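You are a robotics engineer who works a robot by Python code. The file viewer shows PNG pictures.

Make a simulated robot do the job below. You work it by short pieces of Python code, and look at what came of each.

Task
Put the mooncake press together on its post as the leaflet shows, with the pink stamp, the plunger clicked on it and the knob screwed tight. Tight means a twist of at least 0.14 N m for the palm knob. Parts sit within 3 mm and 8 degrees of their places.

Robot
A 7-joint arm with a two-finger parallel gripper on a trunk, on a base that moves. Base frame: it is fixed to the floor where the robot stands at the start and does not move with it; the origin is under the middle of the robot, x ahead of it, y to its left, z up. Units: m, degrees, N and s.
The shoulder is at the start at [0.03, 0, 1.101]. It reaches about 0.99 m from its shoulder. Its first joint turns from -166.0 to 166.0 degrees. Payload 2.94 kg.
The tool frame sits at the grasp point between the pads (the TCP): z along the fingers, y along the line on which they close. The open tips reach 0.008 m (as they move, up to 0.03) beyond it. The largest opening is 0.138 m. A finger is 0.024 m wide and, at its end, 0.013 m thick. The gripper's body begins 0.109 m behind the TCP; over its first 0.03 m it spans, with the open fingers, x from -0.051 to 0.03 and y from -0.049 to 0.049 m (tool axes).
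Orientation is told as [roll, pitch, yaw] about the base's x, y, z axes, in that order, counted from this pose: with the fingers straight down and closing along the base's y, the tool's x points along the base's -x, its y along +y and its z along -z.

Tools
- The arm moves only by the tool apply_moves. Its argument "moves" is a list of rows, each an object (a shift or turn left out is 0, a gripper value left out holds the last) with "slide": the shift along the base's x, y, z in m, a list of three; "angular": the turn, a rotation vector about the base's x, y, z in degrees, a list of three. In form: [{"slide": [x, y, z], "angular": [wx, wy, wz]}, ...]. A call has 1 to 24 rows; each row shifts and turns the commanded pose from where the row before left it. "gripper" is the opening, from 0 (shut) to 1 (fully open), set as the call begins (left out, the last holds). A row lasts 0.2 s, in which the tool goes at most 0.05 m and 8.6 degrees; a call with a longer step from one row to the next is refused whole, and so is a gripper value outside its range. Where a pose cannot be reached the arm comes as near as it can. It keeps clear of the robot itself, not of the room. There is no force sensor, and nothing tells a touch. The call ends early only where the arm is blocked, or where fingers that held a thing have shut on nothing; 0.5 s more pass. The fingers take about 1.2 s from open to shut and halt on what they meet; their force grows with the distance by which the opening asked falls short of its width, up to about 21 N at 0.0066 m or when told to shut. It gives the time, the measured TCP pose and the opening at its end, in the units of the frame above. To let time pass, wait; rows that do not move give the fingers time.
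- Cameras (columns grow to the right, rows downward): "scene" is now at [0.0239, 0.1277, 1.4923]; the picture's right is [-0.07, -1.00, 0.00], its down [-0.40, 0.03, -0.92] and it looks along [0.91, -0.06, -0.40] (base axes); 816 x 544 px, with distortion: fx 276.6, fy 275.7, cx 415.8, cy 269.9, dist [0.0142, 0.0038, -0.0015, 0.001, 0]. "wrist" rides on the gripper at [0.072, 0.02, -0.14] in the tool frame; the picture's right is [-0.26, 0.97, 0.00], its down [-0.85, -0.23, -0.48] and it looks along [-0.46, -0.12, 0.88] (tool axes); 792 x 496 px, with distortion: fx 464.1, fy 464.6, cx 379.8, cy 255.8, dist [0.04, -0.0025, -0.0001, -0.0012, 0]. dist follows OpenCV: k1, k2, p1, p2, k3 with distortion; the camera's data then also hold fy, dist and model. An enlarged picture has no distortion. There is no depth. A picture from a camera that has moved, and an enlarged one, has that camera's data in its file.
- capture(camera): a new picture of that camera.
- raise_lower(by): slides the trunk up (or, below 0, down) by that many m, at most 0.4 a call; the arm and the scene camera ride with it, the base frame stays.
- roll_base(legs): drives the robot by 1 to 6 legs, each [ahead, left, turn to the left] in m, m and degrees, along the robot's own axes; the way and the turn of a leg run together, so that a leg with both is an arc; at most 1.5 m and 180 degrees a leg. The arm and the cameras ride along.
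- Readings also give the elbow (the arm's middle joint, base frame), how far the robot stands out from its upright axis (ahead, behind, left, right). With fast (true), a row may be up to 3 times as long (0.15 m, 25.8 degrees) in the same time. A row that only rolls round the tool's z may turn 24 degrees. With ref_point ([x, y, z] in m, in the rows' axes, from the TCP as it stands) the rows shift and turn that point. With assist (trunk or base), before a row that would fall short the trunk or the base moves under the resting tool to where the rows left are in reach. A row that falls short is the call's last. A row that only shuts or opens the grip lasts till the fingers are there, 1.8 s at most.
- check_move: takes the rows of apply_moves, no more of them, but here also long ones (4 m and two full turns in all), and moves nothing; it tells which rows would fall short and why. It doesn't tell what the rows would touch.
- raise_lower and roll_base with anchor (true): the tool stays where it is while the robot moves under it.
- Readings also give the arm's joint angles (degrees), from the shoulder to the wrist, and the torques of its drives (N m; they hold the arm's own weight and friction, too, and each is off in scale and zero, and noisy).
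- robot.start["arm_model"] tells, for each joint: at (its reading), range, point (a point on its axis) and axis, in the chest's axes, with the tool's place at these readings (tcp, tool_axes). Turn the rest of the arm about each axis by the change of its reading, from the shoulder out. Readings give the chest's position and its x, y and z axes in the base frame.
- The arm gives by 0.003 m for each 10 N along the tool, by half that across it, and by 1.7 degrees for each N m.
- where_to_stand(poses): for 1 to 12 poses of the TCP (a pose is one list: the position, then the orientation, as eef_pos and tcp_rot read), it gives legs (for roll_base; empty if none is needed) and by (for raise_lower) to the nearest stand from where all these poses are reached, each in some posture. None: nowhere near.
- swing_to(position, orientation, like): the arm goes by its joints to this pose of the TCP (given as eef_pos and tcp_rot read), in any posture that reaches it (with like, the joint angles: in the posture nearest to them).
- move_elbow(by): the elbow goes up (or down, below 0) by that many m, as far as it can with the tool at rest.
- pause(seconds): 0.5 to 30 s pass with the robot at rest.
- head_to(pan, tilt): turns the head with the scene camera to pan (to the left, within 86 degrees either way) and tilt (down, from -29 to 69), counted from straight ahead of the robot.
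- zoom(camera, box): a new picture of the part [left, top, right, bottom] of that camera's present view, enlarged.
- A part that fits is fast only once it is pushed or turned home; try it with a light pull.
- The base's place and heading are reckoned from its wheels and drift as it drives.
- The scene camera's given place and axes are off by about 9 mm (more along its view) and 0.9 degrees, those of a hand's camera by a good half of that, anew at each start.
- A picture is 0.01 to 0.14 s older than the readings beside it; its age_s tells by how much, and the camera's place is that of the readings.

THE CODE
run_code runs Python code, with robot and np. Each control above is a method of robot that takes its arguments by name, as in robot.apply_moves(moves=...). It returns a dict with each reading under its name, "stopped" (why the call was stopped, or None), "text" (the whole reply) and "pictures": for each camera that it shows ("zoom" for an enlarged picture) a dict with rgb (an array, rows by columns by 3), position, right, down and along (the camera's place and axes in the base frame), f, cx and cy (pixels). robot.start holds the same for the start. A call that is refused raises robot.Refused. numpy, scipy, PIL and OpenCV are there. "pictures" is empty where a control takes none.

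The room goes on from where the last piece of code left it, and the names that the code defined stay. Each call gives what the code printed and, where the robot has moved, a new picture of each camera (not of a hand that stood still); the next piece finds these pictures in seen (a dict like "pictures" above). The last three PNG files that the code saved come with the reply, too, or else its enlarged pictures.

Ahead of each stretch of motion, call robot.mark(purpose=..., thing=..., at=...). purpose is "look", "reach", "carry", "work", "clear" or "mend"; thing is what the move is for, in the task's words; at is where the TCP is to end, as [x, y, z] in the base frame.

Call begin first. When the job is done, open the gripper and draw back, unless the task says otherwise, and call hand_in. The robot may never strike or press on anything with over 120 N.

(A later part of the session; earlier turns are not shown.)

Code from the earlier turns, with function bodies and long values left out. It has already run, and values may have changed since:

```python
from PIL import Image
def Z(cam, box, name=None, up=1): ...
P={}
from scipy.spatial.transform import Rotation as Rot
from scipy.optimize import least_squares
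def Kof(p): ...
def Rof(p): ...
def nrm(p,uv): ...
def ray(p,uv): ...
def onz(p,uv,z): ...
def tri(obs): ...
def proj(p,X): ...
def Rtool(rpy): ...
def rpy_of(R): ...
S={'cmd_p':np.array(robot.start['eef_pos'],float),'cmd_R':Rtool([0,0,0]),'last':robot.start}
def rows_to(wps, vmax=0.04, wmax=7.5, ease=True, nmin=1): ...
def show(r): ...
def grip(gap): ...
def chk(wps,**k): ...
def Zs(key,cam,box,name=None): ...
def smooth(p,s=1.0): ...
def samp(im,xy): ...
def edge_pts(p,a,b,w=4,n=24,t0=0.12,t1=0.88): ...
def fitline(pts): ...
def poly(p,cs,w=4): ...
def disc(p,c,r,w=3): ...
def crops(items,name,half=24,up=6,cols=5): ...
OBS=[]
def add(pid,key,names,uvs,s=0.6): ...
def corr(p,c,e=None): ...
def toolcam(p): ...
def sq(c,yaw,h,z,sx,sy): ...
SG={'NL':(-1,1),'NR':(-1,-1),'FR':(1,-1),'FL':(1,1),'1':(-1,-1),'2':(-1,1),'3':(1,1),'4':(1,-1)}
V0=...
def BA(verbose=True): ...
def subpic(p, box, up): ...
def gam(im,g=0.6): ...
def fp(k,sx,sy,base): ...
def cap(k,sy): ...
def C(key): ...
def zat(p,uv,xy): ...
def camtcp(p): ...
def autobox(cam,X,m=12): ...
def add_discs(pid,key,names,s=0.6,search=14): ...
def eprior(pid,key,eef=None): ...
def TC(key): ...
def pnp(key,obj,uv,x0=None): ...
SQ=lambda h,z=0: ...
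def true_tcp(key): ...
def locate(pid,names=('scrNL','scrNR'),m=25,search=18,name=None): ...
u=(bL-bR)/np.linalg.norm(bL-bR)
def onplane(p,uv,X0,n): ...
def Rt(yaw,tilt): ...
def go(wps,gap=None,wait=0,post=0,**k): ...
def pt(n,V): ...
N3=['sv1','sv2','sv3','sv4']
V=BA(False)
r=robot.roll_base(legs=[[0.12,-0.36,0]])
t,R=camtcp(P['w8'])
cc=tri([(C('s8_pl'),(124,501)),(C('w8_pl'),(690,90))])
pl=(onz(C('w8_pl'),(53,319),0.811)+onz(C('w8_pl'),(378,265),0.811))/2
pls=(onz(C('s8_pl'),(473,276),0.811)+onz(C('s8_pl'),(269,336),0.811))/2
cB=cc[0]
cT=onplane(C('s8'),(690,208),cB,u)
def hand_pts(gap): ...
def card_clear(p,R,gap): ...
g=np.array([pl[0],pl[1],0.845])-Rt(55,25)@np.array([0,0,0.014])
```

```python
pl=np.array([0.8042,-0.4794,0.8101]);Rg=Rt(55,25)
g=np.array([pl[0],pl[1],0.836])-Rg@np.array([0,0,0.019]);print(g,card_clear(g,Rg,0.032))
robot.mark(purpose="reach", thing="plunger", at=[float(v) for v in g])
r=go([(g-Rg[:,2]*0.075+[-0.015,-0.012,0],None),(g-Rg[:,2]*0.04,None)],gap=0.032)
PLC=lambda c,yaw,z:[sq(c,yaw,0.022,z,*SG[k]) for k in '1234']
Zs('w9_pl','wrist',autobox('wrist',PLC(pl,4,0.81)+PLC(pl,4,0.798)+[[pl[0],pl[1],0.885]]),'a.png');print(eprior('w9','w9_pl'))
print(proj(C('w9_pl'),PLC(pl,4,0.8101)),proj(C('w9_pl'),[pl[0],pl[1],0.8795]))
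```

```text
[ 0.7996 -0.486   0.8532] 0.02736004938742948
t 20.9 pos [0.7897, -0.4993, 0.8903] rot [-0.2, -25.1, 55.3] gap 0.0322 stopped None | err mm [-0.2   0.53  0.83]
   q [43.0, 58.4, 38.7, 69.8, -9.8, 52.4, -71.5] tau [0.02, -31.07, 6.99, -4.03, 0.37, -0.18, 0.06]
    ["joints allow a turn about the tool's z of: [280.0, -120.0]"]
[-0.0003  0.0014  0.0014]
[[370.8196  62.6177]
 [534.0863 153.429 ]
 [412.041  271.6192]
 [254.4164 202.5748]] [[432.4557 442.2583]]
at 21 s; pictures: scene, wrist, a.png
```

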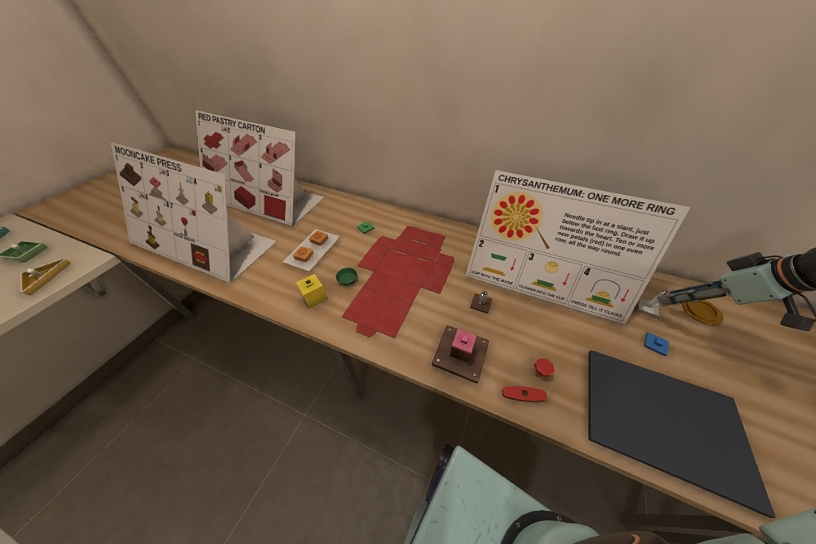

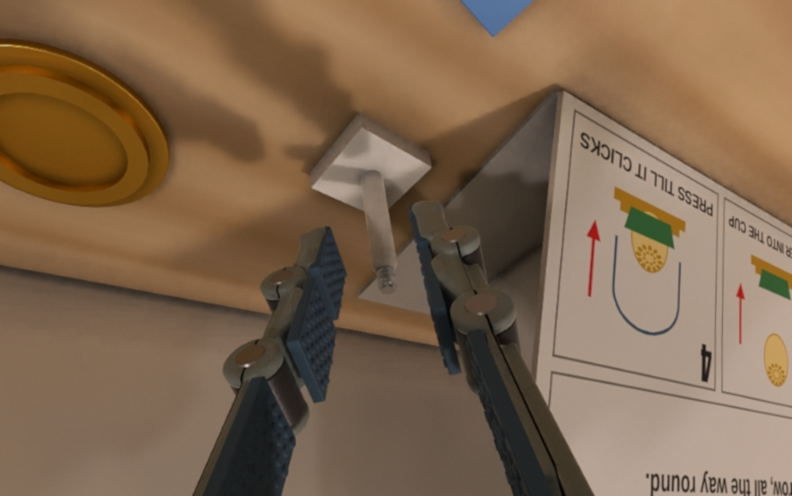

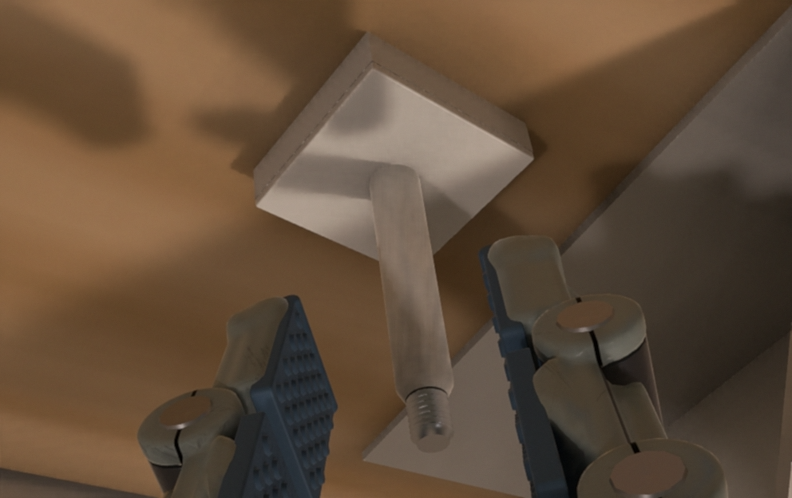

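```python
def line_refine(p,a,b,w=3,t0=0.1,t1=0.9): return fitline(edge_pts(p,a,b,w,24,t0,t1))
x=pnp('w9_pl',[SQ(0.022)[i] for i in (0,1,3)]+[[0,0,0.0695],[-0.022,-0.022,-0.012]],[(372,66),(535,156),(255,206),(433,443),(367,32)],np.array([0,0,0.08,0,0.4,0.8]))
ax=Rot.from_rotvec(x[3:]).apply([0,0,-1]);print(ax,(x[:3]+ax*0.026)*1000)
d=x[:3]+ax*0.026-np.array([0,0,0.019]);print(d)
d[0]=0;d[2]=0.04
r=go([(S['cmd_p']+Rg@d,None)],vmax=0.015)
r=grip(0.0)
Zs('w10_pl','wrist',[280,140,480,390],'a.png')
Zs('s8_g','scene',[615,272,715,332],'b.png');
```

```text
in tool: pos mm [ 9.8723  0.1425 83.5285] rot [10.8595 22.9084 50.312 ] rms 0.8032275495221038
[-0.4152 -0.0014 -0.9097] [-0.922   0.1057 59.8751]
[-0.0009  0.0001  0.0409]
t 22.1 pos [0.7987, -0.487, 0.8536] rot [-0.3, -25.1, 55.3] gap 0.0322 stopped None | err mm [-0.81 -1.08  0.38]
   q [40.7, 62.0, 37.5, 68.9, -10.6, 49.2, -71.3] tau [-0.09, -31.28, 7.14, -3.73, 0.39, -0.2, -0.01]
    ["joints allow a turn about the tool's z of: [280.0, -120.0]"]
t 22.9 pos [0.7986, -0.4869, 0.8534] rot [-0.3, -25.1, 55.3] gap 0.0111 stopped None | err mm [-0.91 -0.98  0.18]
   q [40.7, 62.0, 37.5, 69.0, -10.6, 49.2, -71.3] tau [-0.12, -31.02, 7.28, -3.85, 0.37, -0.2, 0.02]
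    ["joints allow a turn about the tool's z of: [280.0, -120.0]"]
at 23 s; pictures: scene, wrist, a.png, b.png
```

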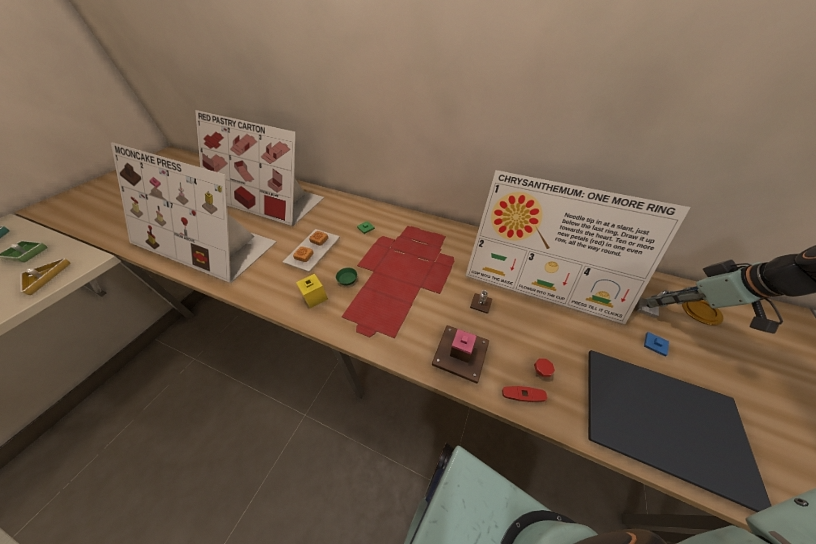

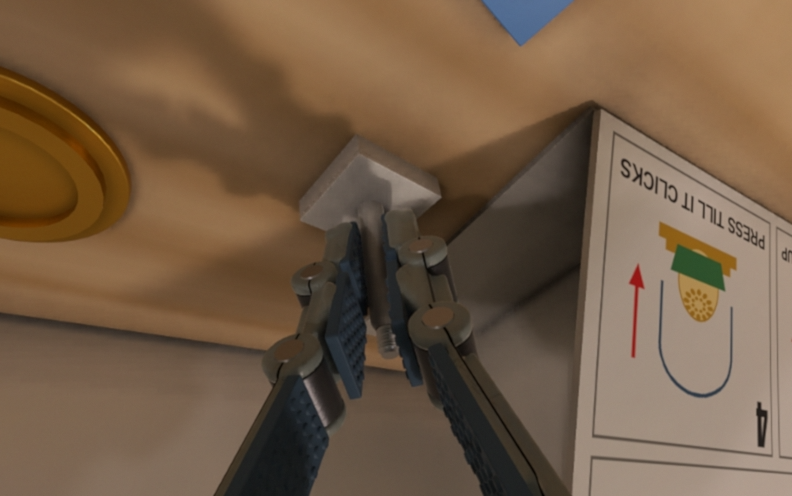

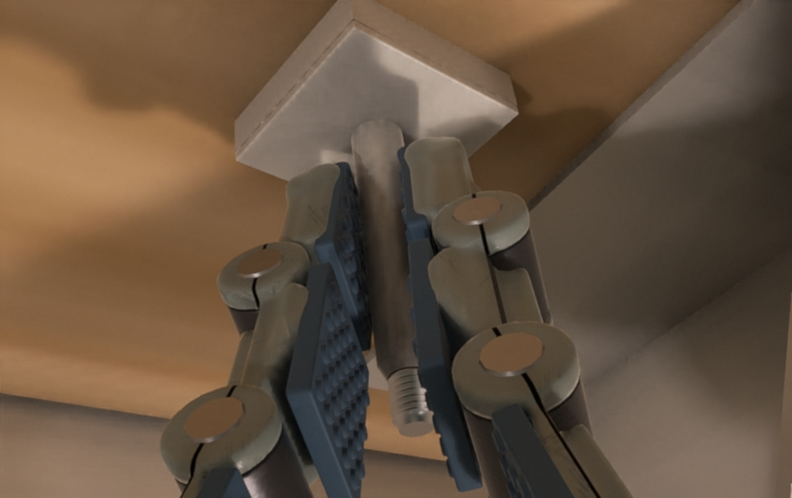

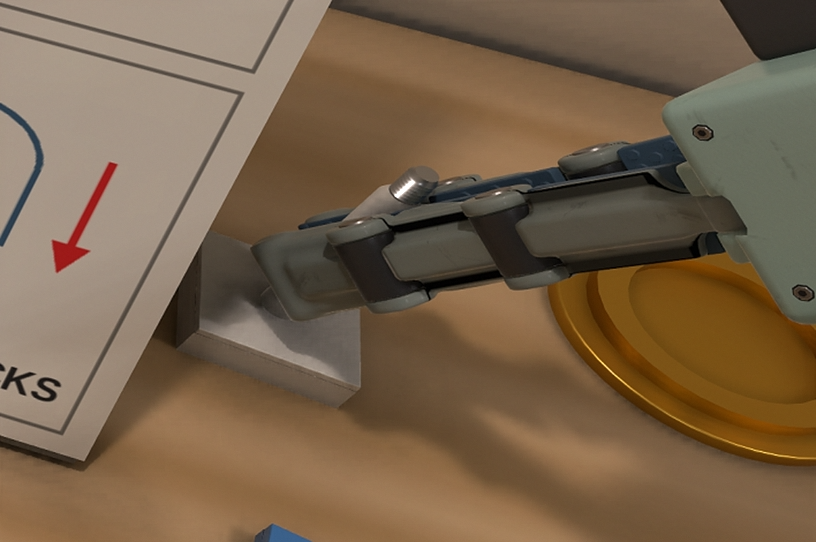

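```python
Zs('w10_pl','wrist',[285,128,455,240]);Zs('w10_tip','wrist',[350,310,420,370])
robot.mark(purpose="carry", thing="plunger", at=[0.4172,-0.1275,0.921])
c=S['cmd_p'].copy()
r=go([(c+[-0.003,-0.004,0.025],None),(c+[-0.05,-0.025,0.075],None),([0.537,-0.4875,0.965],Rt(61,25))])
r=robot.roll_base(legs=[[-0.12,0.36,0]]);print(r['text']);S['last']=r
Zs('w11_pl','wrist',[285,128,455,240]);Zs('w11_tip','wrist',[350,310,420,370])
Image.fromarray(gam(np.vstack([P['w10_pl']['rgb'],P['w11_pl']['rgb']]),0.8)).save('a.png')
Zs('s11_post','scene',[595,335,725,435],'b.png');
```

```text
t 25.2 pos [0.5381, -0.488, 0.965] rot [-0.1, -25.2, 61.3] gap 0.0111 stopped None | err mm [ 1.1 -0.5  0. ]
   q [83.9, 27.0, 58.8, 119.4, 3.4, 45.3, -91.5] tau [-0.35, -13.81, 4.62, -3.86, 0.34, 0.09, 0.05]
    ["joints allow a turn about the tool's z of: [290.0, -140.0]"]
time_s: 28.8
eef_pos: [0.4175, -0.1308, 0.9649]
tcp_rot: [-0.2, -25.2, 61.1]
finger_gap: 0.0111
joint angles: [83.8, 27.0, 58.8, 119.3, 3.3, 45.3, -91.4]
joint torques: [0.13, -13.71, 4.86, -4.0, 0.4, 0.13, -0.05]
elbow: [0.0774, -0.1758, 1.4132]
trunk travel left (down, up): [-0.32, 0.133]
robot x, y, heading: [0.0016, -0.0012, -0.2]
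stands out: [0.449, 0.283, 0.29, 0.288]
chest position: [-0.0004, -0.0026, 1.0994]
chest axes: [[1.0, -0.0007, -0.0001], [0.0007, 1.0, 0.0], [0.0001, 0.0, 1.0]]
head pan, tilt: [31.7, 48.2]
at 29 s; pictures: scene, wrist, a.png, b.png
```

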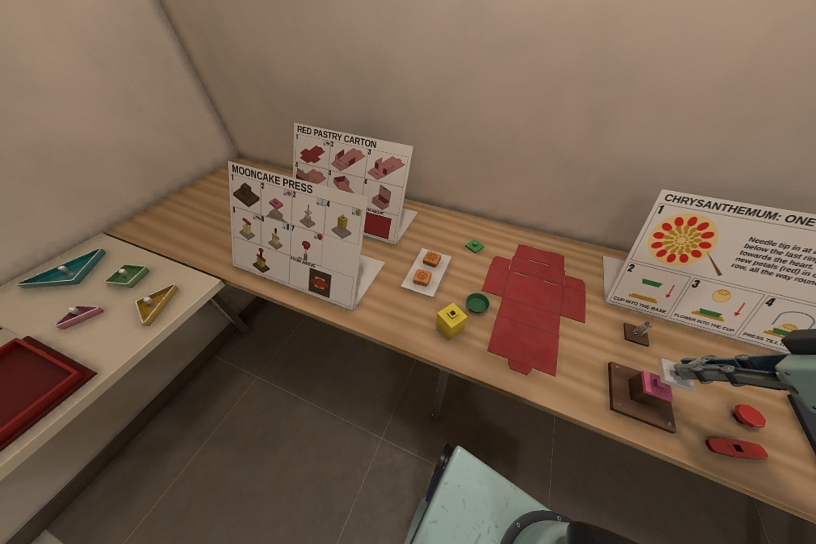

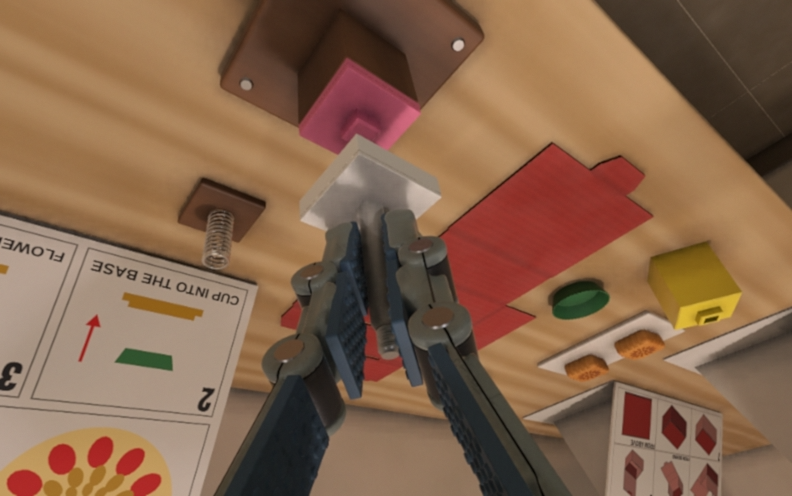

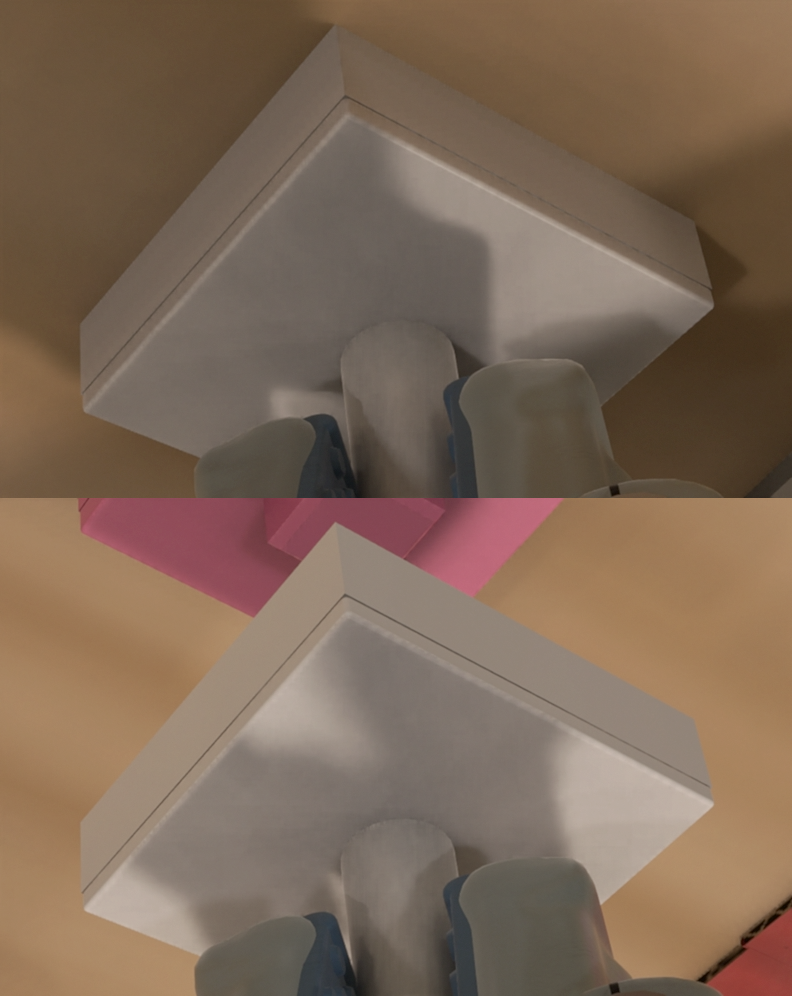

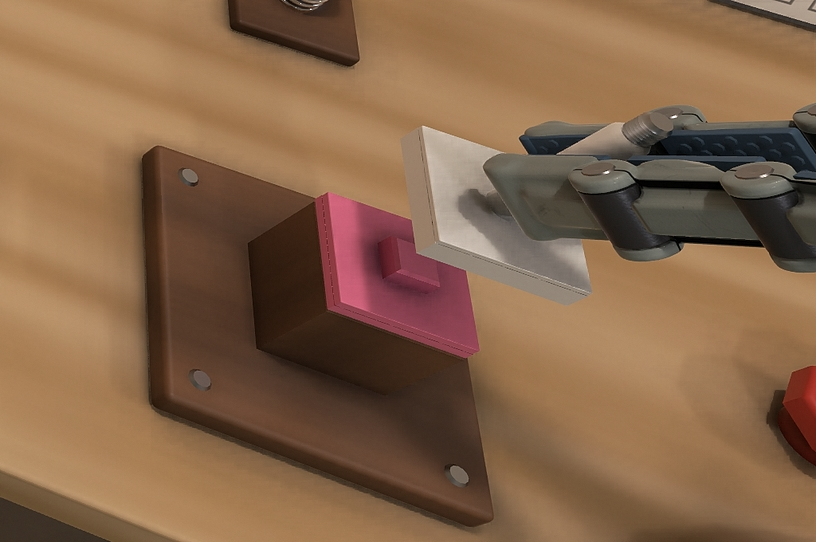

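```python
def fit_e(pid,verbose=True):
    os=[o for o in OBS if o[0]==pid];pr=V0['e_'+pid];c=V['cw'] if pid[0]=='w' else V['cs']
    f=lambda e:np.r_[np.concatenate([(proj(corr(P[o[1]],c,e),pt(o[2],V))[0]-o[3])/o[4] for o in os]),(e-pr[0])/pr[1]]
    s=least_squares(f,pr[0],x_scale='jac',loss='soft_l1',f_scale=2);V['e_'+pid]=s.x
    if verbose: print(pid,'e',s.x,'res',np.round(s.fun,1))
Zs('w11_post','wrist',[225,0,495,165],'a.png');print(eprior('w11','w11_post'))
for pid in ('w11','s11'):
    V0['e_'+pid]=(np.zeros(6),[.004,.004,.0008,.0008,.0008,.006]);V['e_'+pid]=np.zeros(6)
it=add_discs('w11','w11_post',['scrFR','scrNL'],search=30)+add_discs('s11','s11_post',['scrFL','scrNL','scrNR'],search=16)
add('s11','s11_post',['sv1','sv2','sv3'],[(479,350),(340,302),(328,192)],1.0)
fit_e('w11');fit_e('s11')
uv=proj(C('w11_post'),[pt(n,V) for n in ('sv1','sv2','sv4')]);print(uv);it+=[(P['w11_post'],x) for x in uv]
print(true_tcp('w11_post')[0],rpy_of(true_tcp('w11_post')[1]))
h=0.022
PLO=[('w11_pl',[-h,-h,0],(336,24)),('w11_pl',[-h,h,0],(695,221)),('w11_pl',[h,-h,0],(80,326)),
('w11_pl',[-h,-h,0.0102],(346,97)),('w11_pl',[-h,h,0.0102],(711,290)),('w11_pl',[h,-h,0.0102],(81,397)),
('s11_post',[-h,-h,0],(569,306)),('s11_post',[-h,h,0],(416,253)),('s11_post',[h,h,0],(401,138)),('s11_post',[-h,-h,0.012],(592,294)),('s11_post',[-h,h,0.012],(438,241)),('s11_post',[h,h,0.012],(422,124))]
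crops(it,'b.png',half=18,cols=4)
crops([(P[k],uv) for k,_,uv in PLO]+[(P['s11_post'],(660,123))],'c.png',half=14,cols=5,up=7)
Zs('w11_yel','wrist',[620,232,770,338]);
```

```text
[-0.0011 -0.0003  0.0007]
scrFR [ 77.6675 262.5122] [ 62.4316 251.8135]
scrNL [694.1945 146.7074] [683.1612 135.651 ]
scrFL [179.0333 170.0241] [189.648  175.3214]
scrNL [190.4589 372.2372] [201.6387 378.2687]
scrNR [446.5877 466.842 ] [458.18   473.5372]
w11 e [-0.0001  0.0032  0.0002  0.     -0.      0.0011] res [-0.   0.   0.1 -0.  -0.   0.8  0.3  0.1 -0.   0.2]
s11 e [-0.0008  0.0033  0.0003 -0.0001 -0.0001  0.0021] res [-0.  -0.1 -0.2 -0.3  0.7  0.1  0.2  0.9 -0.  -0.2 -1.1 -0.4 -0.2  0.8  0.4 -0.2 -0.1  0.4]
[[361.0259 197.088 ]
 [575.3991 330.7733]
 [215.9175 396.2028]]
[ 0.4184 -0.1272  0.9644] [ -0.2032 -25.1821  61.0926]
at 29 s; pictures: a.png, b.png, c.png
```

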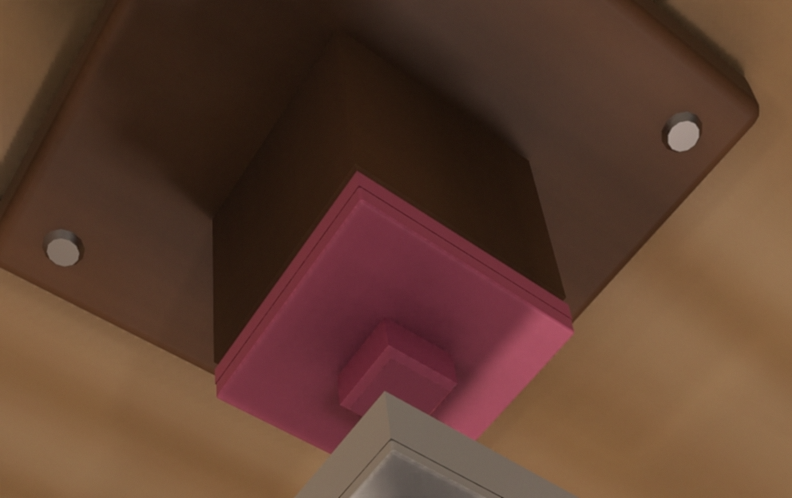

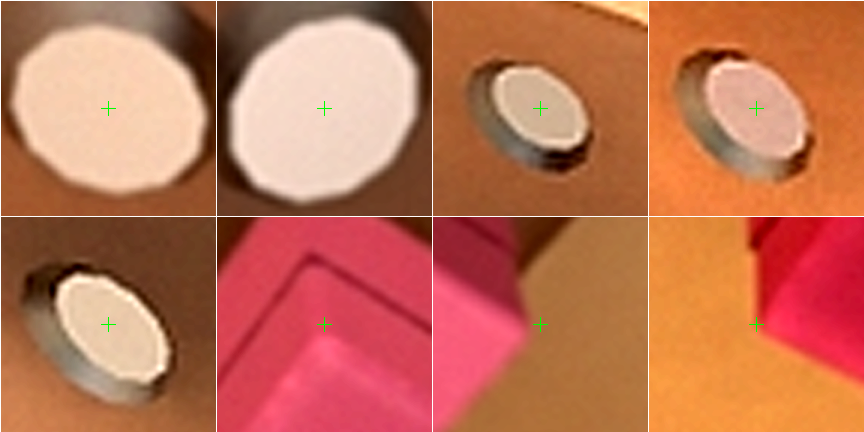

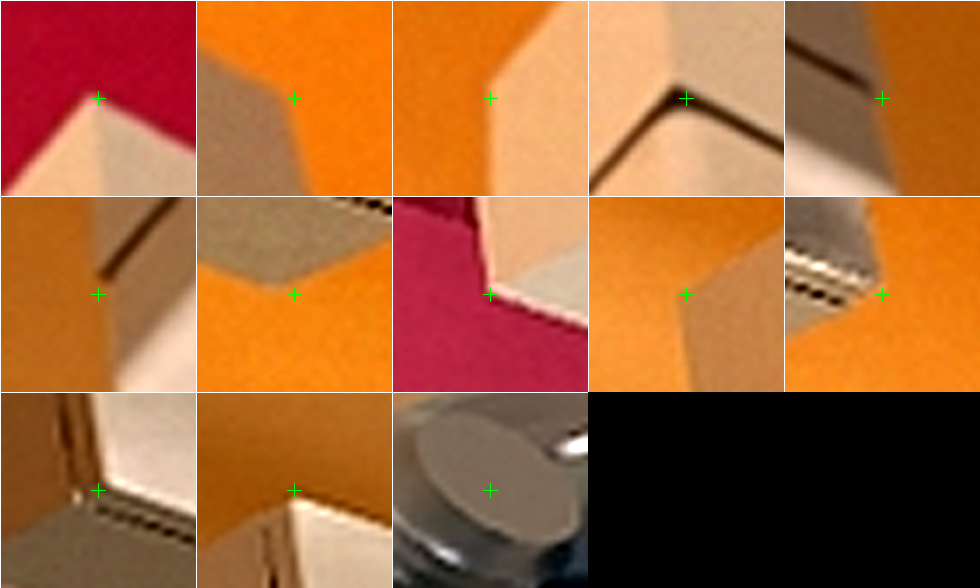

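```python
dl=[(-0.5,-1),(-1.3,-0.3),(-0.3,-2),(-1.2,-0.8),(-1,-1),(0,-1.8),(-2.8,-0.7),(0,-0.3),(-0.7,-0.3),(0.3,-1),(0.5,-1.3),(0,1)]
PLO2=[(k,X,np.array(uv)+d) for (k,X,uv),d in zip(PLO,dl)]+[('s11_post',[0,0,0.081],(661,121.5))]
def fit_obj(obs,x0,verbose=True,extra=None):
    qs={k:C(k) for k,_,_ in obs}
    def f(x):
        r=[proj(qs[k],x[:3]+Rot.from_euler('xyz',x[3:6],degrees=True).apply(X(x[6:]) if callable(X) else X))[0]-uv for k,X,uv in obs]
        if extra: r.append(extra(x))
        return np.concatenate(r)
    s=least_squares(f,np.array(x0,float),x_scale='jac')
    if verbose: print('obj',s.x,'res',np.round(s.fun,1))
    return s.x
xo=fit_obj(PLO2,[0.421,-0.121,0.91,0,0,10])
ob2=[(k,(lambda X:(lambda s:[X[0]/0.022*s[0],X[1]/0.022*s[0],{0:0,0.0102:s[1],0.012:s[2],0.081:s[3]}[X[2]]]))(X),uv) for k,X,uv in PLO2]
xo=fit_obj(ob2,[0.421,-0.121,0.91,0,0,10,0.022,0.0102,0.012,0.081])
t,R=true_tcp('w11_post');Ro=Rot.from_euler('xyz',xo[3:6],degrees=True).as_matrix()
HP=R.T@(xo[:3]-t);HR=R.T@Ro;print('in hand',HP*1000,HR[:,2])
```

```text
obj [ 0.4227 -0.1195  0.9105  0.0876 -0.1575  9.3611] res [-0.6 -1.9 -1.1 -1.7 -0.4 -1.4 -0.   0.3  2.4  2.5 -0.9  2.4 -0.9  0.  -0.8 -0.1 -0.8  0.7 -0.3  0.4  0.1  0.3 -0.6 -0.5  0.2 -0.3]
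obj [ 0.4227 -0.1195  0.9108  0.0036 -0.0932  9.3464  0.0219  0.0097  0.0118  0.0807] res [-0.1  0.5 -1.2 -0.1  0.2 -0.   0.  -0.9  1.2  0.5 -0.2  0.1 -0.2 -0.3  0.1 -0.3 -0.1  0.8 -0.1  0.3  0.5  0.3 -0.2 -0.2 -0.2 -0.4]
in hand [14.8836  0.1224 52.2903] [-0.4245 -0.002  -0.9054]
at 29 s; pictures: none, as the robot has not moved
```

```python
DR=np.array([-0.0003,0.0033,0.0002,0,0,0.0015])
def eprior(pid,key,eef=None):
    t,R=camtcp(P[key]);d=np.array(P[key]['tcp'])-t
    V0['e_'+pid]=(np.r_[d/2,0,0,0]+DR,[.0005]*3+[.0007]*3);V['e_'+pid]=V0['e_'+pid][0].copy();return d
def rebase(t,R): S['cmd_p'],S['cmd_R']=np.array(t),np.array(R)
def tool_for(Xo,yaw):
    R=Rot.from_euler('z',yaw,degrees=True).as_matrix()@HR.T;return np.array(Xo)-R@HP,R
def held(t,R):
    X=t+R@HP;e=Rot.from_matrix(R@HR).as_euler('xyz',degrees=True);print('held at',X,e);return X,e
rebase(t,R)
r=go([tool_for([0.4211,-0.1205,0.880],10.0)],vmax=0.015)
t,R=locate('w12',('scrFR','scrNL','scrNR'),m=14,name='a.png');held(t,R)
V['e_s']=V['e_s11']
Zs('s_g','scene',[620,350,705,412],'b.png')
X,e=held(t,R);print(proj(C('s_g'),PLC(X,e[2],X[2])))
```

```text
t 30.1 pos [0.4162, -0.1316, 0.9345] rot [-0.3, -25.3, 61.4] gap 0.0111 stopped None | err mm [-0.77 -3.41  0.84]
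   q [81.1, 30.7, 55.6, 120.6, 0.5, 41.1, -91.4] tau [-0.51, -15.3, 5.05, -3.33, 0.32, -0.02, 0.06]
    ["joints allow a turn about the tool's z of: [300.0, -140.0]"]
scrFR [ 25.3384 378.7608] [ 32.001  377.4859]
scrNL [731.6661 252.4275] [739.0732 252.0112]
scrNR [300.4738 -65.1794] [315.9609   1.948 ]
true tcp [ 0.4117 -0.1357  0.9398] [ -0.2158 -25.7585  61.3853] res [ 30.8  30.3 -25.4  37.   -4.3 -55.  -10.6 -15.9   9.9   8.9  -7.4  -3. ]
held at [ 0.4162 -0.1275  0.8862] [ 0.4493 -0.459   9.6316]
held at [ 0.4162 -0.1275  0.8862] [ 0.4493 -0.459   9.6316]
[[598.0375 446.6181]
 [362.4629 362.7712]
 [337.7452 178.5302]
 [561.2261 254.4232]]
at 30 s; pictures: scene, wrist, a.png, b.png
```

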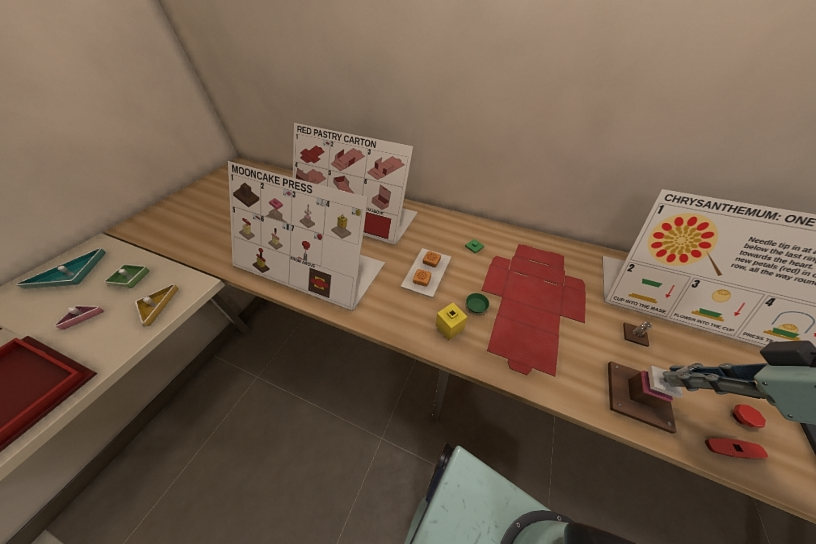

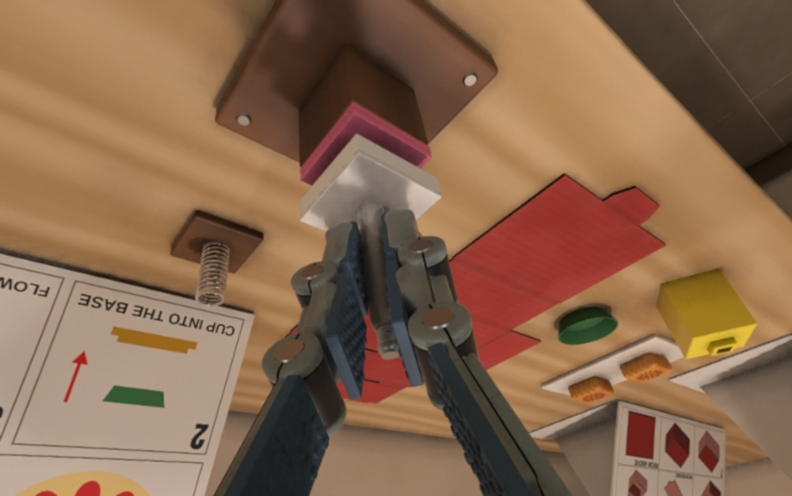

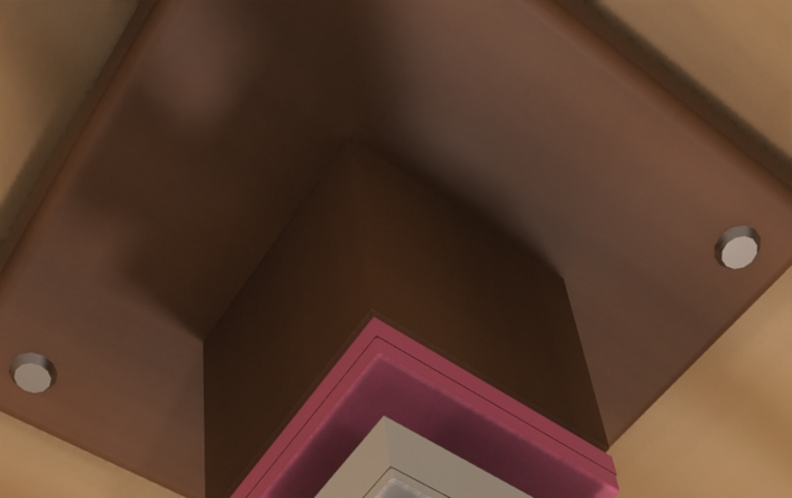

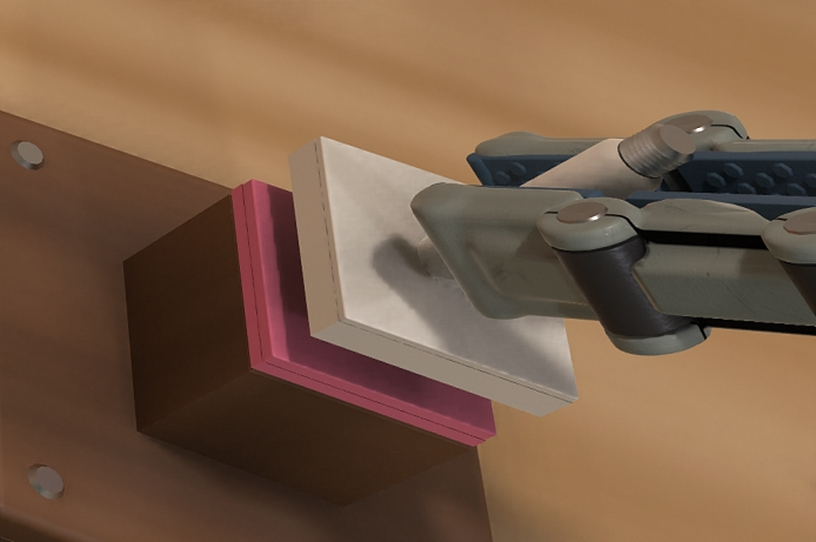

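```python
OBS[:]=[o for o in OBS if not(o[0]=='w12' and o[2]=='scrNR')]
fit_e('w12');t,R=true_tcp('w12_post');X,e=held(t,R)
print(proj(C('s_g'),PLC(X,e[2],X[2])),'seen (542,416) (311,335) (290,155)')
print(proj(C('s_g'),[pt(n,V) for n in ('scrFL','scrNL','sv1','sv2','sv3')]),'seen (29,152) (49,480) (495,433) (273,357) (253,179)')
print(proj(C('w12_post'),PLC(X,e[2],X[2]))[0],'seen (383,415)',proj(C('w12_post'),[pt(n,V) for n in ('sv1','sv2')]))
```

```text
w12 e [ 0.0001  0.0027  0.001  -0.0004 -0.0004  0.0015] res [ 0.   0.6 -0.4 -0.6  1.8 -1.2 -0.3 -0.5 -0.6  0. ]
held at [ 0.4214 -0.121   0.8801] [ 0.1204 -0.1278  9.7533]
[[542.4808 416.3311]
 [312.4623 335.0661]
 [290.0864 155.1969]
 [508.5368 228.8796]] seen (542,416) (311,335) (290,155)
[[ 30.6285 152.1197]
 [ 49.7653 478.7847]
 [496.8786 434.9755]
 [272.7791 355.9009]
 [251.7437 178.3506]] seen (29,152) (49,480) (495,433) (273,357) (253,179)
[383.9272 415.5488] seen (383,415) [[378.535  351.0103]
 [620.9079 489.8772]]
at 30 s; pictures: none, as the robot has not moved
```

```python
AM=robot.start['arm_model']
def FK(q):
    T=np.eye(4);ax=[];po=[]
    for i in range(7):
        a=np.array(AM['axis'][i],float);a/=np.linalg.norm(a);p=np.array(AM['point'][i],float)
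        ax.append(T[:3,:3]@a);po.append(T[:3,:3]@p+T[:3,3])
        Rr=Rot.from_rotvec(a*np.radians(q[i]-AM['at'][i])).as_matrix();M=np.eye(4);M[:3,:3]=Rr;M[:3,3]=p-Rr@p;T=T@M
    x=T[:3,:3]@np.array(AM['tcp'])+T[:3,3]
    J=np.array([np.r_[np.cross(a,x-p),a] for a,p in zip(ax,po)]).T
    return x,J
def force(r,r0):
    _,J=FK(r['joint angles']);d=np.array(r['joint torques'])-np.array(r0['joint torques']);w=1/np.array([.3,.4,.4,.25,.06,.06,.04])
    F=np.linalg.lstsq(J[:3].T*w[:,None],d*w,rcond=None)[0];print('force by the hand',F);return F
r_free=S['last']
rebase(t,R)
robot.mark(purpose="work", thing="plunger", at=[0.4165,-0.1312,0.9195])
r=go([(t+[-0.0002,0.0004,-0.003],Rot.from_euler('z',0.25,degrees=True).as_matrix()@R),(t+[-0.0002,0.0004,-0.0150],None)],vmax=0.003,ease=False)
force(r,r_free)
t,R=locate('w13',('scrFR','scrNL'),m=14,name='a.png');X,e=held(t,R);print('cmd-true',(S['cmd_p']-t)*1000)
Zs('s_g','scene',[620,350,705,412],'b.png');Zs('w13_pl','wrist',[285,108,455,240],'a.png');
```

```text
t 31.5 pos [0.4172, -0.1318, 0.9224] rot [-0.3, -25.3, 61.9] gap 0.0111 stopped None | err mm [ 0.24 -3.43  3.71]
   q [79.9, 32.4, 54.2, 121.0, -0.6, 39.5, -91.6] tau [-0.2, -14.17, 3.64, -2.66, -0.03, 0.04, -0.05]
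    ["joints allow a turn about the tool's z of: [300.0, -130.0]"]
force by the hand [-0.5185 -0.4867 -3.6517]
scrFR [ 27.2216 297.8298] [ 25.6089 299.6629]
scrNL [735.6521 177.5567] [735.1377 179.869 ]
true tcp [ 0.4168 -0.1277  0.921 ] [ -0.2013 -25.1895  61.9894] res [ 0.3  0.3 -0.3 -0.4 -0.3  0.2 -0.9 -0.2  0.   0.4]
held at [ 0.421  -0.12    0.8673] [ 0.0105 -0.0964 10.2439]
cmd-true [ 0.1186 -0.6493 -2.2653]
at 31 s; pictures: scene, wrist, b.png, a.png
```

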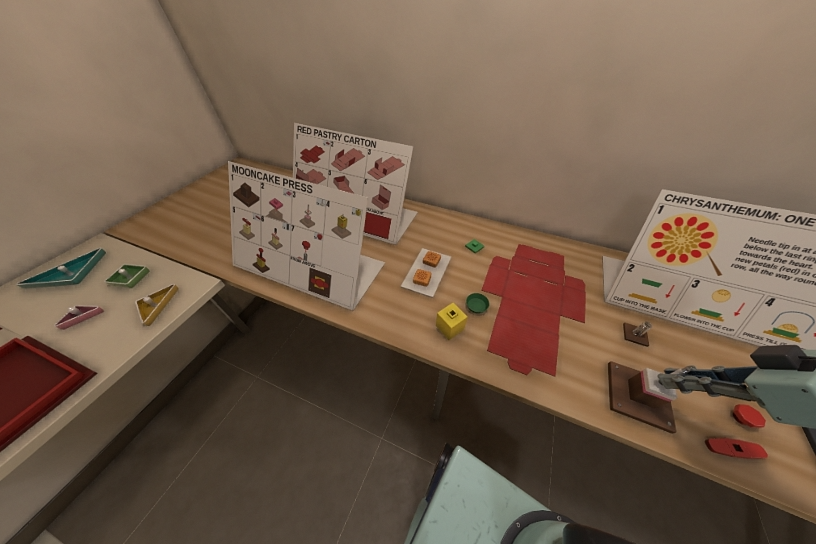

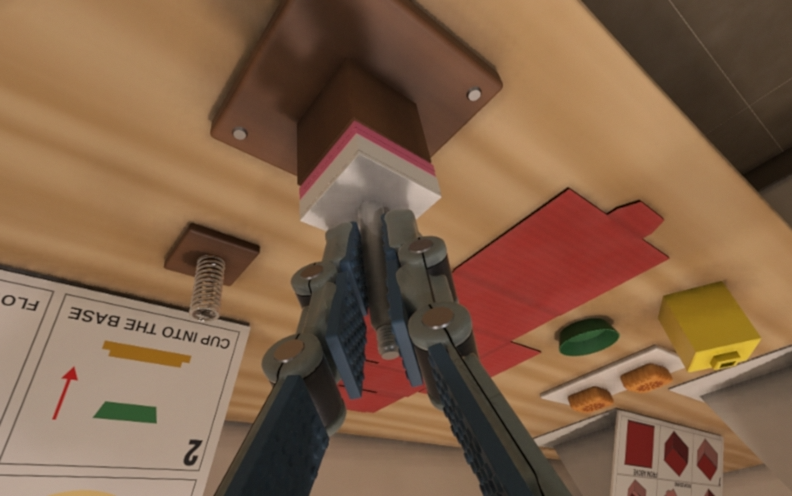

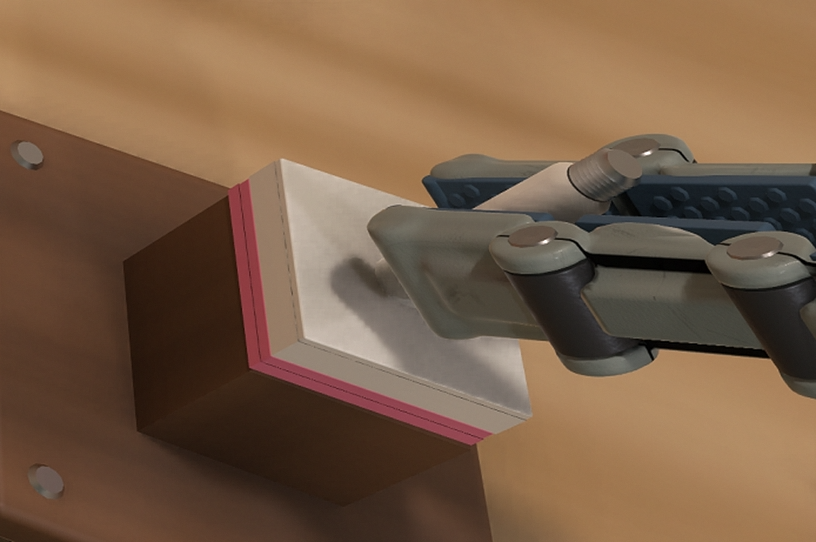

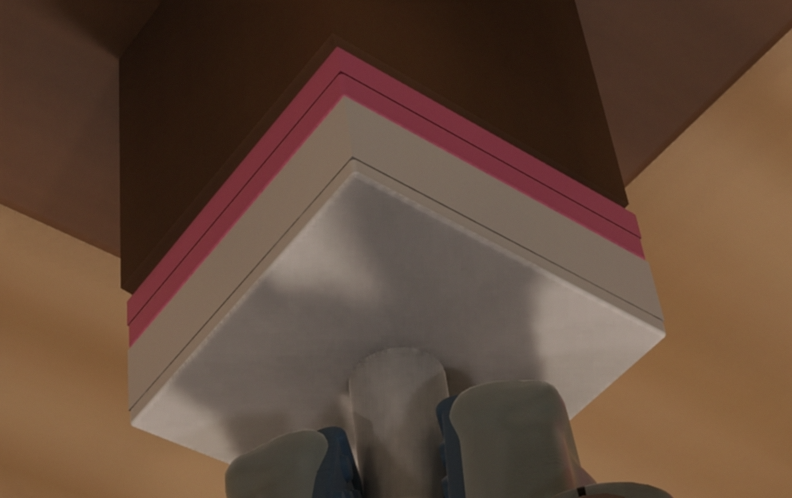

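```python
t13=t.copy()
r=go([(S['cmd_p']+[0.0003,0.0007,-0.0035],None)],vmax=0.002,ease=False);force(r,r_free)
t,R=locate('w14',('scrFR','scrNL'),m=14);X,e=held(t,R);print('cmd-true',(S['cmd_p']-t)*1000)
Zs('w14_pl','wrist',[285,108,455,240],'a.png')
c=S['cmd_p']
r=go([([c[0]-0.0003,c[1]-0.0006,t13[2]+0.002],None)],vmax=0.004,ease=False);force(r,r_free)
t,R=locate('w15',('scrFR','scrNL'),m=14);X,e=held(t,R);print('cmd-true',(S['cmd_p']-t)*1000)
Zs('w15_pl','wrist',[285,108,455,240],'b.png');Zs('s_g','scene',[620,350,705,412],'c.png');
```

```text
t 32.0 pos [0.4174, -0.1318, 0.9223] rot [-0.3, -25.4, 61.9] gap 0.0111 stopped None | err mm [ 0.14 -4.13  7.11]
   q [79.7, 32.5, 54.1, 120.8, -0.7, 39.5, -91.5] tau [-1.05, -11.43, 2.07, -1.83, -0.43, -0.41, 0.01]
    ["joints allow a turn about the tool's z of: [300.0, -130.0]"]
force by the hand [  1.857    0.1992 -12.8336]
scrFR [ 27.2641 299.7989] [ 25.7526 302.7876]
scrNL [736.4162 179.2925] [736.117  182.7808]
true tcp [ 0.417  -0.1278  0.9207] [ -0.1991 -25.2453  61.9864] res [ 0.4  0.3 -0.3 -0.5 -0.4  0.1 -1.2 -0.3  0.1  0.5]
held at [ 0.4212 -0.12    0.8671] [ 0.0556 -0.1294 10.2418]
cmd-true [ 0.3034  0.0843 -5.5103]
t 32.8 pos [0.4168, -0.131, 0.9236] rot [-0.2, -25.2, 61.9] gap 0.0111 stopped None | err mm [-0.16 -2.73  0.65]
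   q [80.0, 32.0, 54.4, 120.9, -0.5, 39.8, -91.5] tau [-0.49, -16.01, 5.41, -3.41, 0.35, 0.05, -0.01]
    ["joints allow a turn about the tool's z of: [300.0, -140.0]"]
force by the hand [-0.4102 -0.154   1.376 ]
scrFR [ 27.1243 297.5674] [ 32.8069 299.6489]
scrNL [737.9245 176.9402] [744.7162 179.2487]
true tcp [ 0.4168 -0.1279  0.9224] [ -0.1856 -25.2069  61.9966] res [ 0.2  0.1 -0.5 -0.3  1.2 -1.2 -1.2 -0.6 -0.3 -0.2]
held at [ 0.421  -0.1201  0.8688] [ 0.0329 -0.0961 10.2578]
cmd-true [ 0.1706 -0.3778  0.515 ]
at 33 s; pictures: scene, wrist, a.png, b.png, c.png
```

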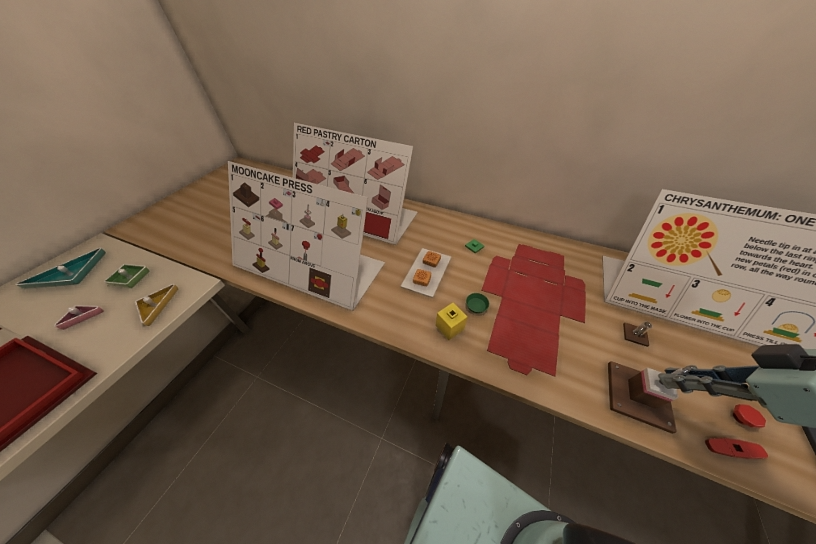

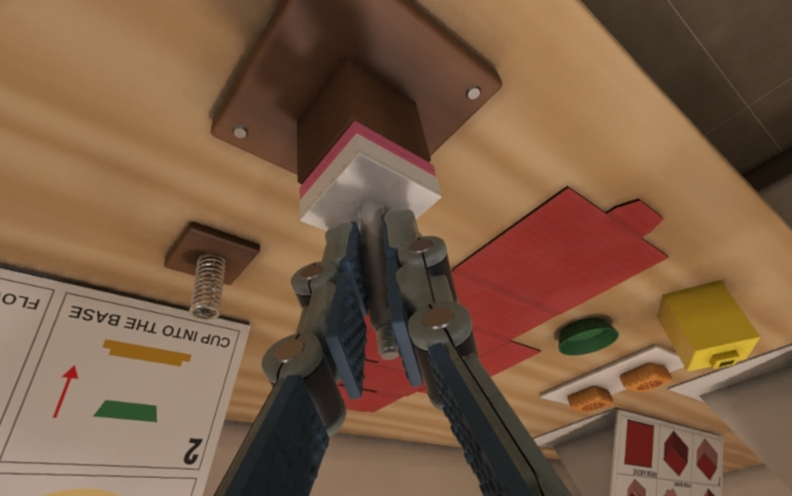

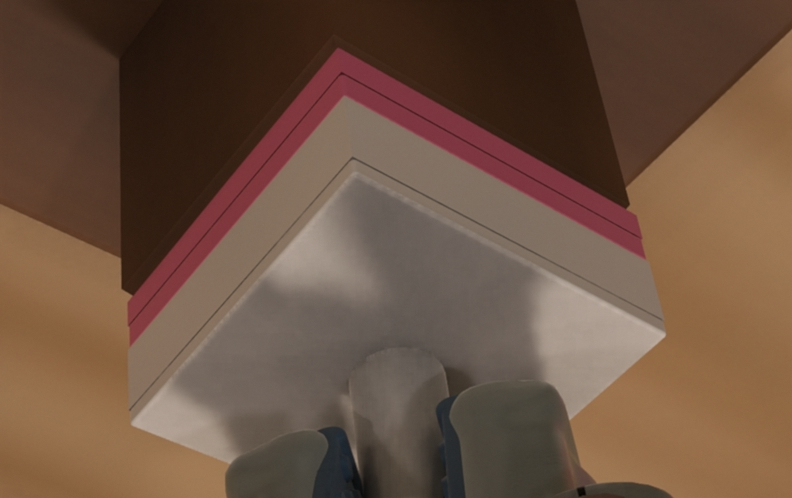

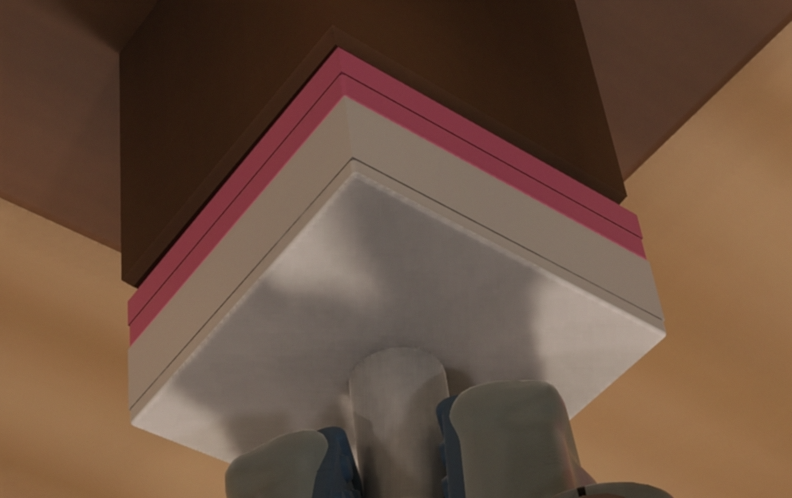

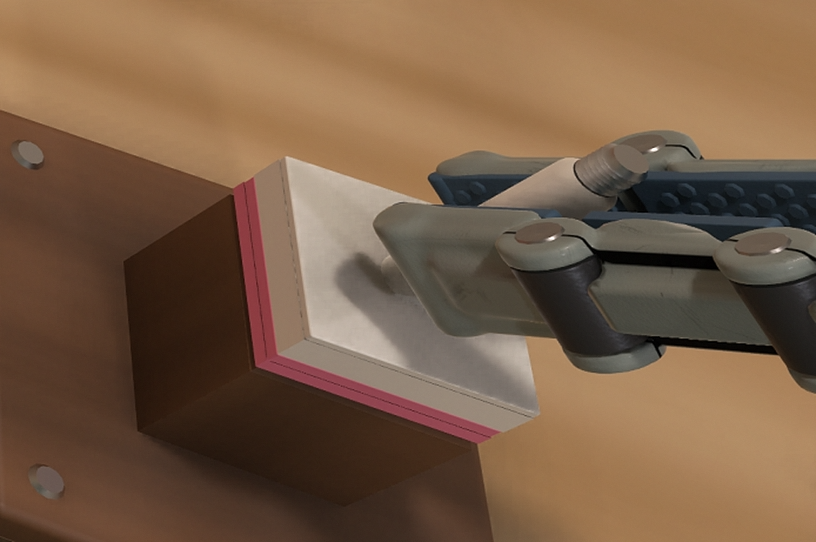

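```python
Zs('w15_yel','wrist',[640,272,785,382],'a.png');Zs('s_yel','scene',[420,295,485,342],'b.png')
robot.mark(purpose="carry", thing="plunger", at=[0.4168,-0.1315,0.921])
c=S['cmd_p']
r=go([([c[0],c[1]-0.0003,0.9204],Rot.from_euler('z',-0.2,degrees=True).as_matrix()@S['cmd_R'])],vmax=0.003,ease=False);force(r,r_free)
t,R=locate('w16',('scrFR','scrNL'),m=14);X,e=held(t,R);print('cmd-true',(S['cmd_p']-t)*1000)
Zs('w16_pl','wrist',[285,108,455,240],'c.png');
```

```text
t 33.2 pos [0.4174, -0.1322, 0.9207] rot [-0.3, -25.3, 61.9] gap 0.0111 stopped None | err mm [ 0.44 -3.63  0.3 ]
   q [79.8, 32.3, 54.2, 120.9, -0.6, 39.5, -91.6] tau [0.34, -15.39, 5.72, -3.0, 0.35, 0.07, -0.03]
    ["joints allow a turn about the tool's z of: [300.0, -140.0]"]
force by the hand [-0.5471 -0.0973  0.8419]
scrFR [ 25.6238 300.8202] [ 23.7289 299.2143]
scrNL [738.2035 180.1464] [738.1754 178.3933]
true tcp [ 0.4168 -0.1282  0.9212] [ -0.1853 -25.3796  62.0197] res [ 0.3  0.1 -0.3 -0.   0.4  0.9 -0.4  0.1 -0.1  0.2]
held at [ 0.4211 -0.1203  0.8675] [ 0.1688 -0.2028 10.2807]
cmd-true [ 0.1613 -0.4049 -0.7599]
at 33 s; pictures: scene, wrist, a.png, b.png, c.png
```

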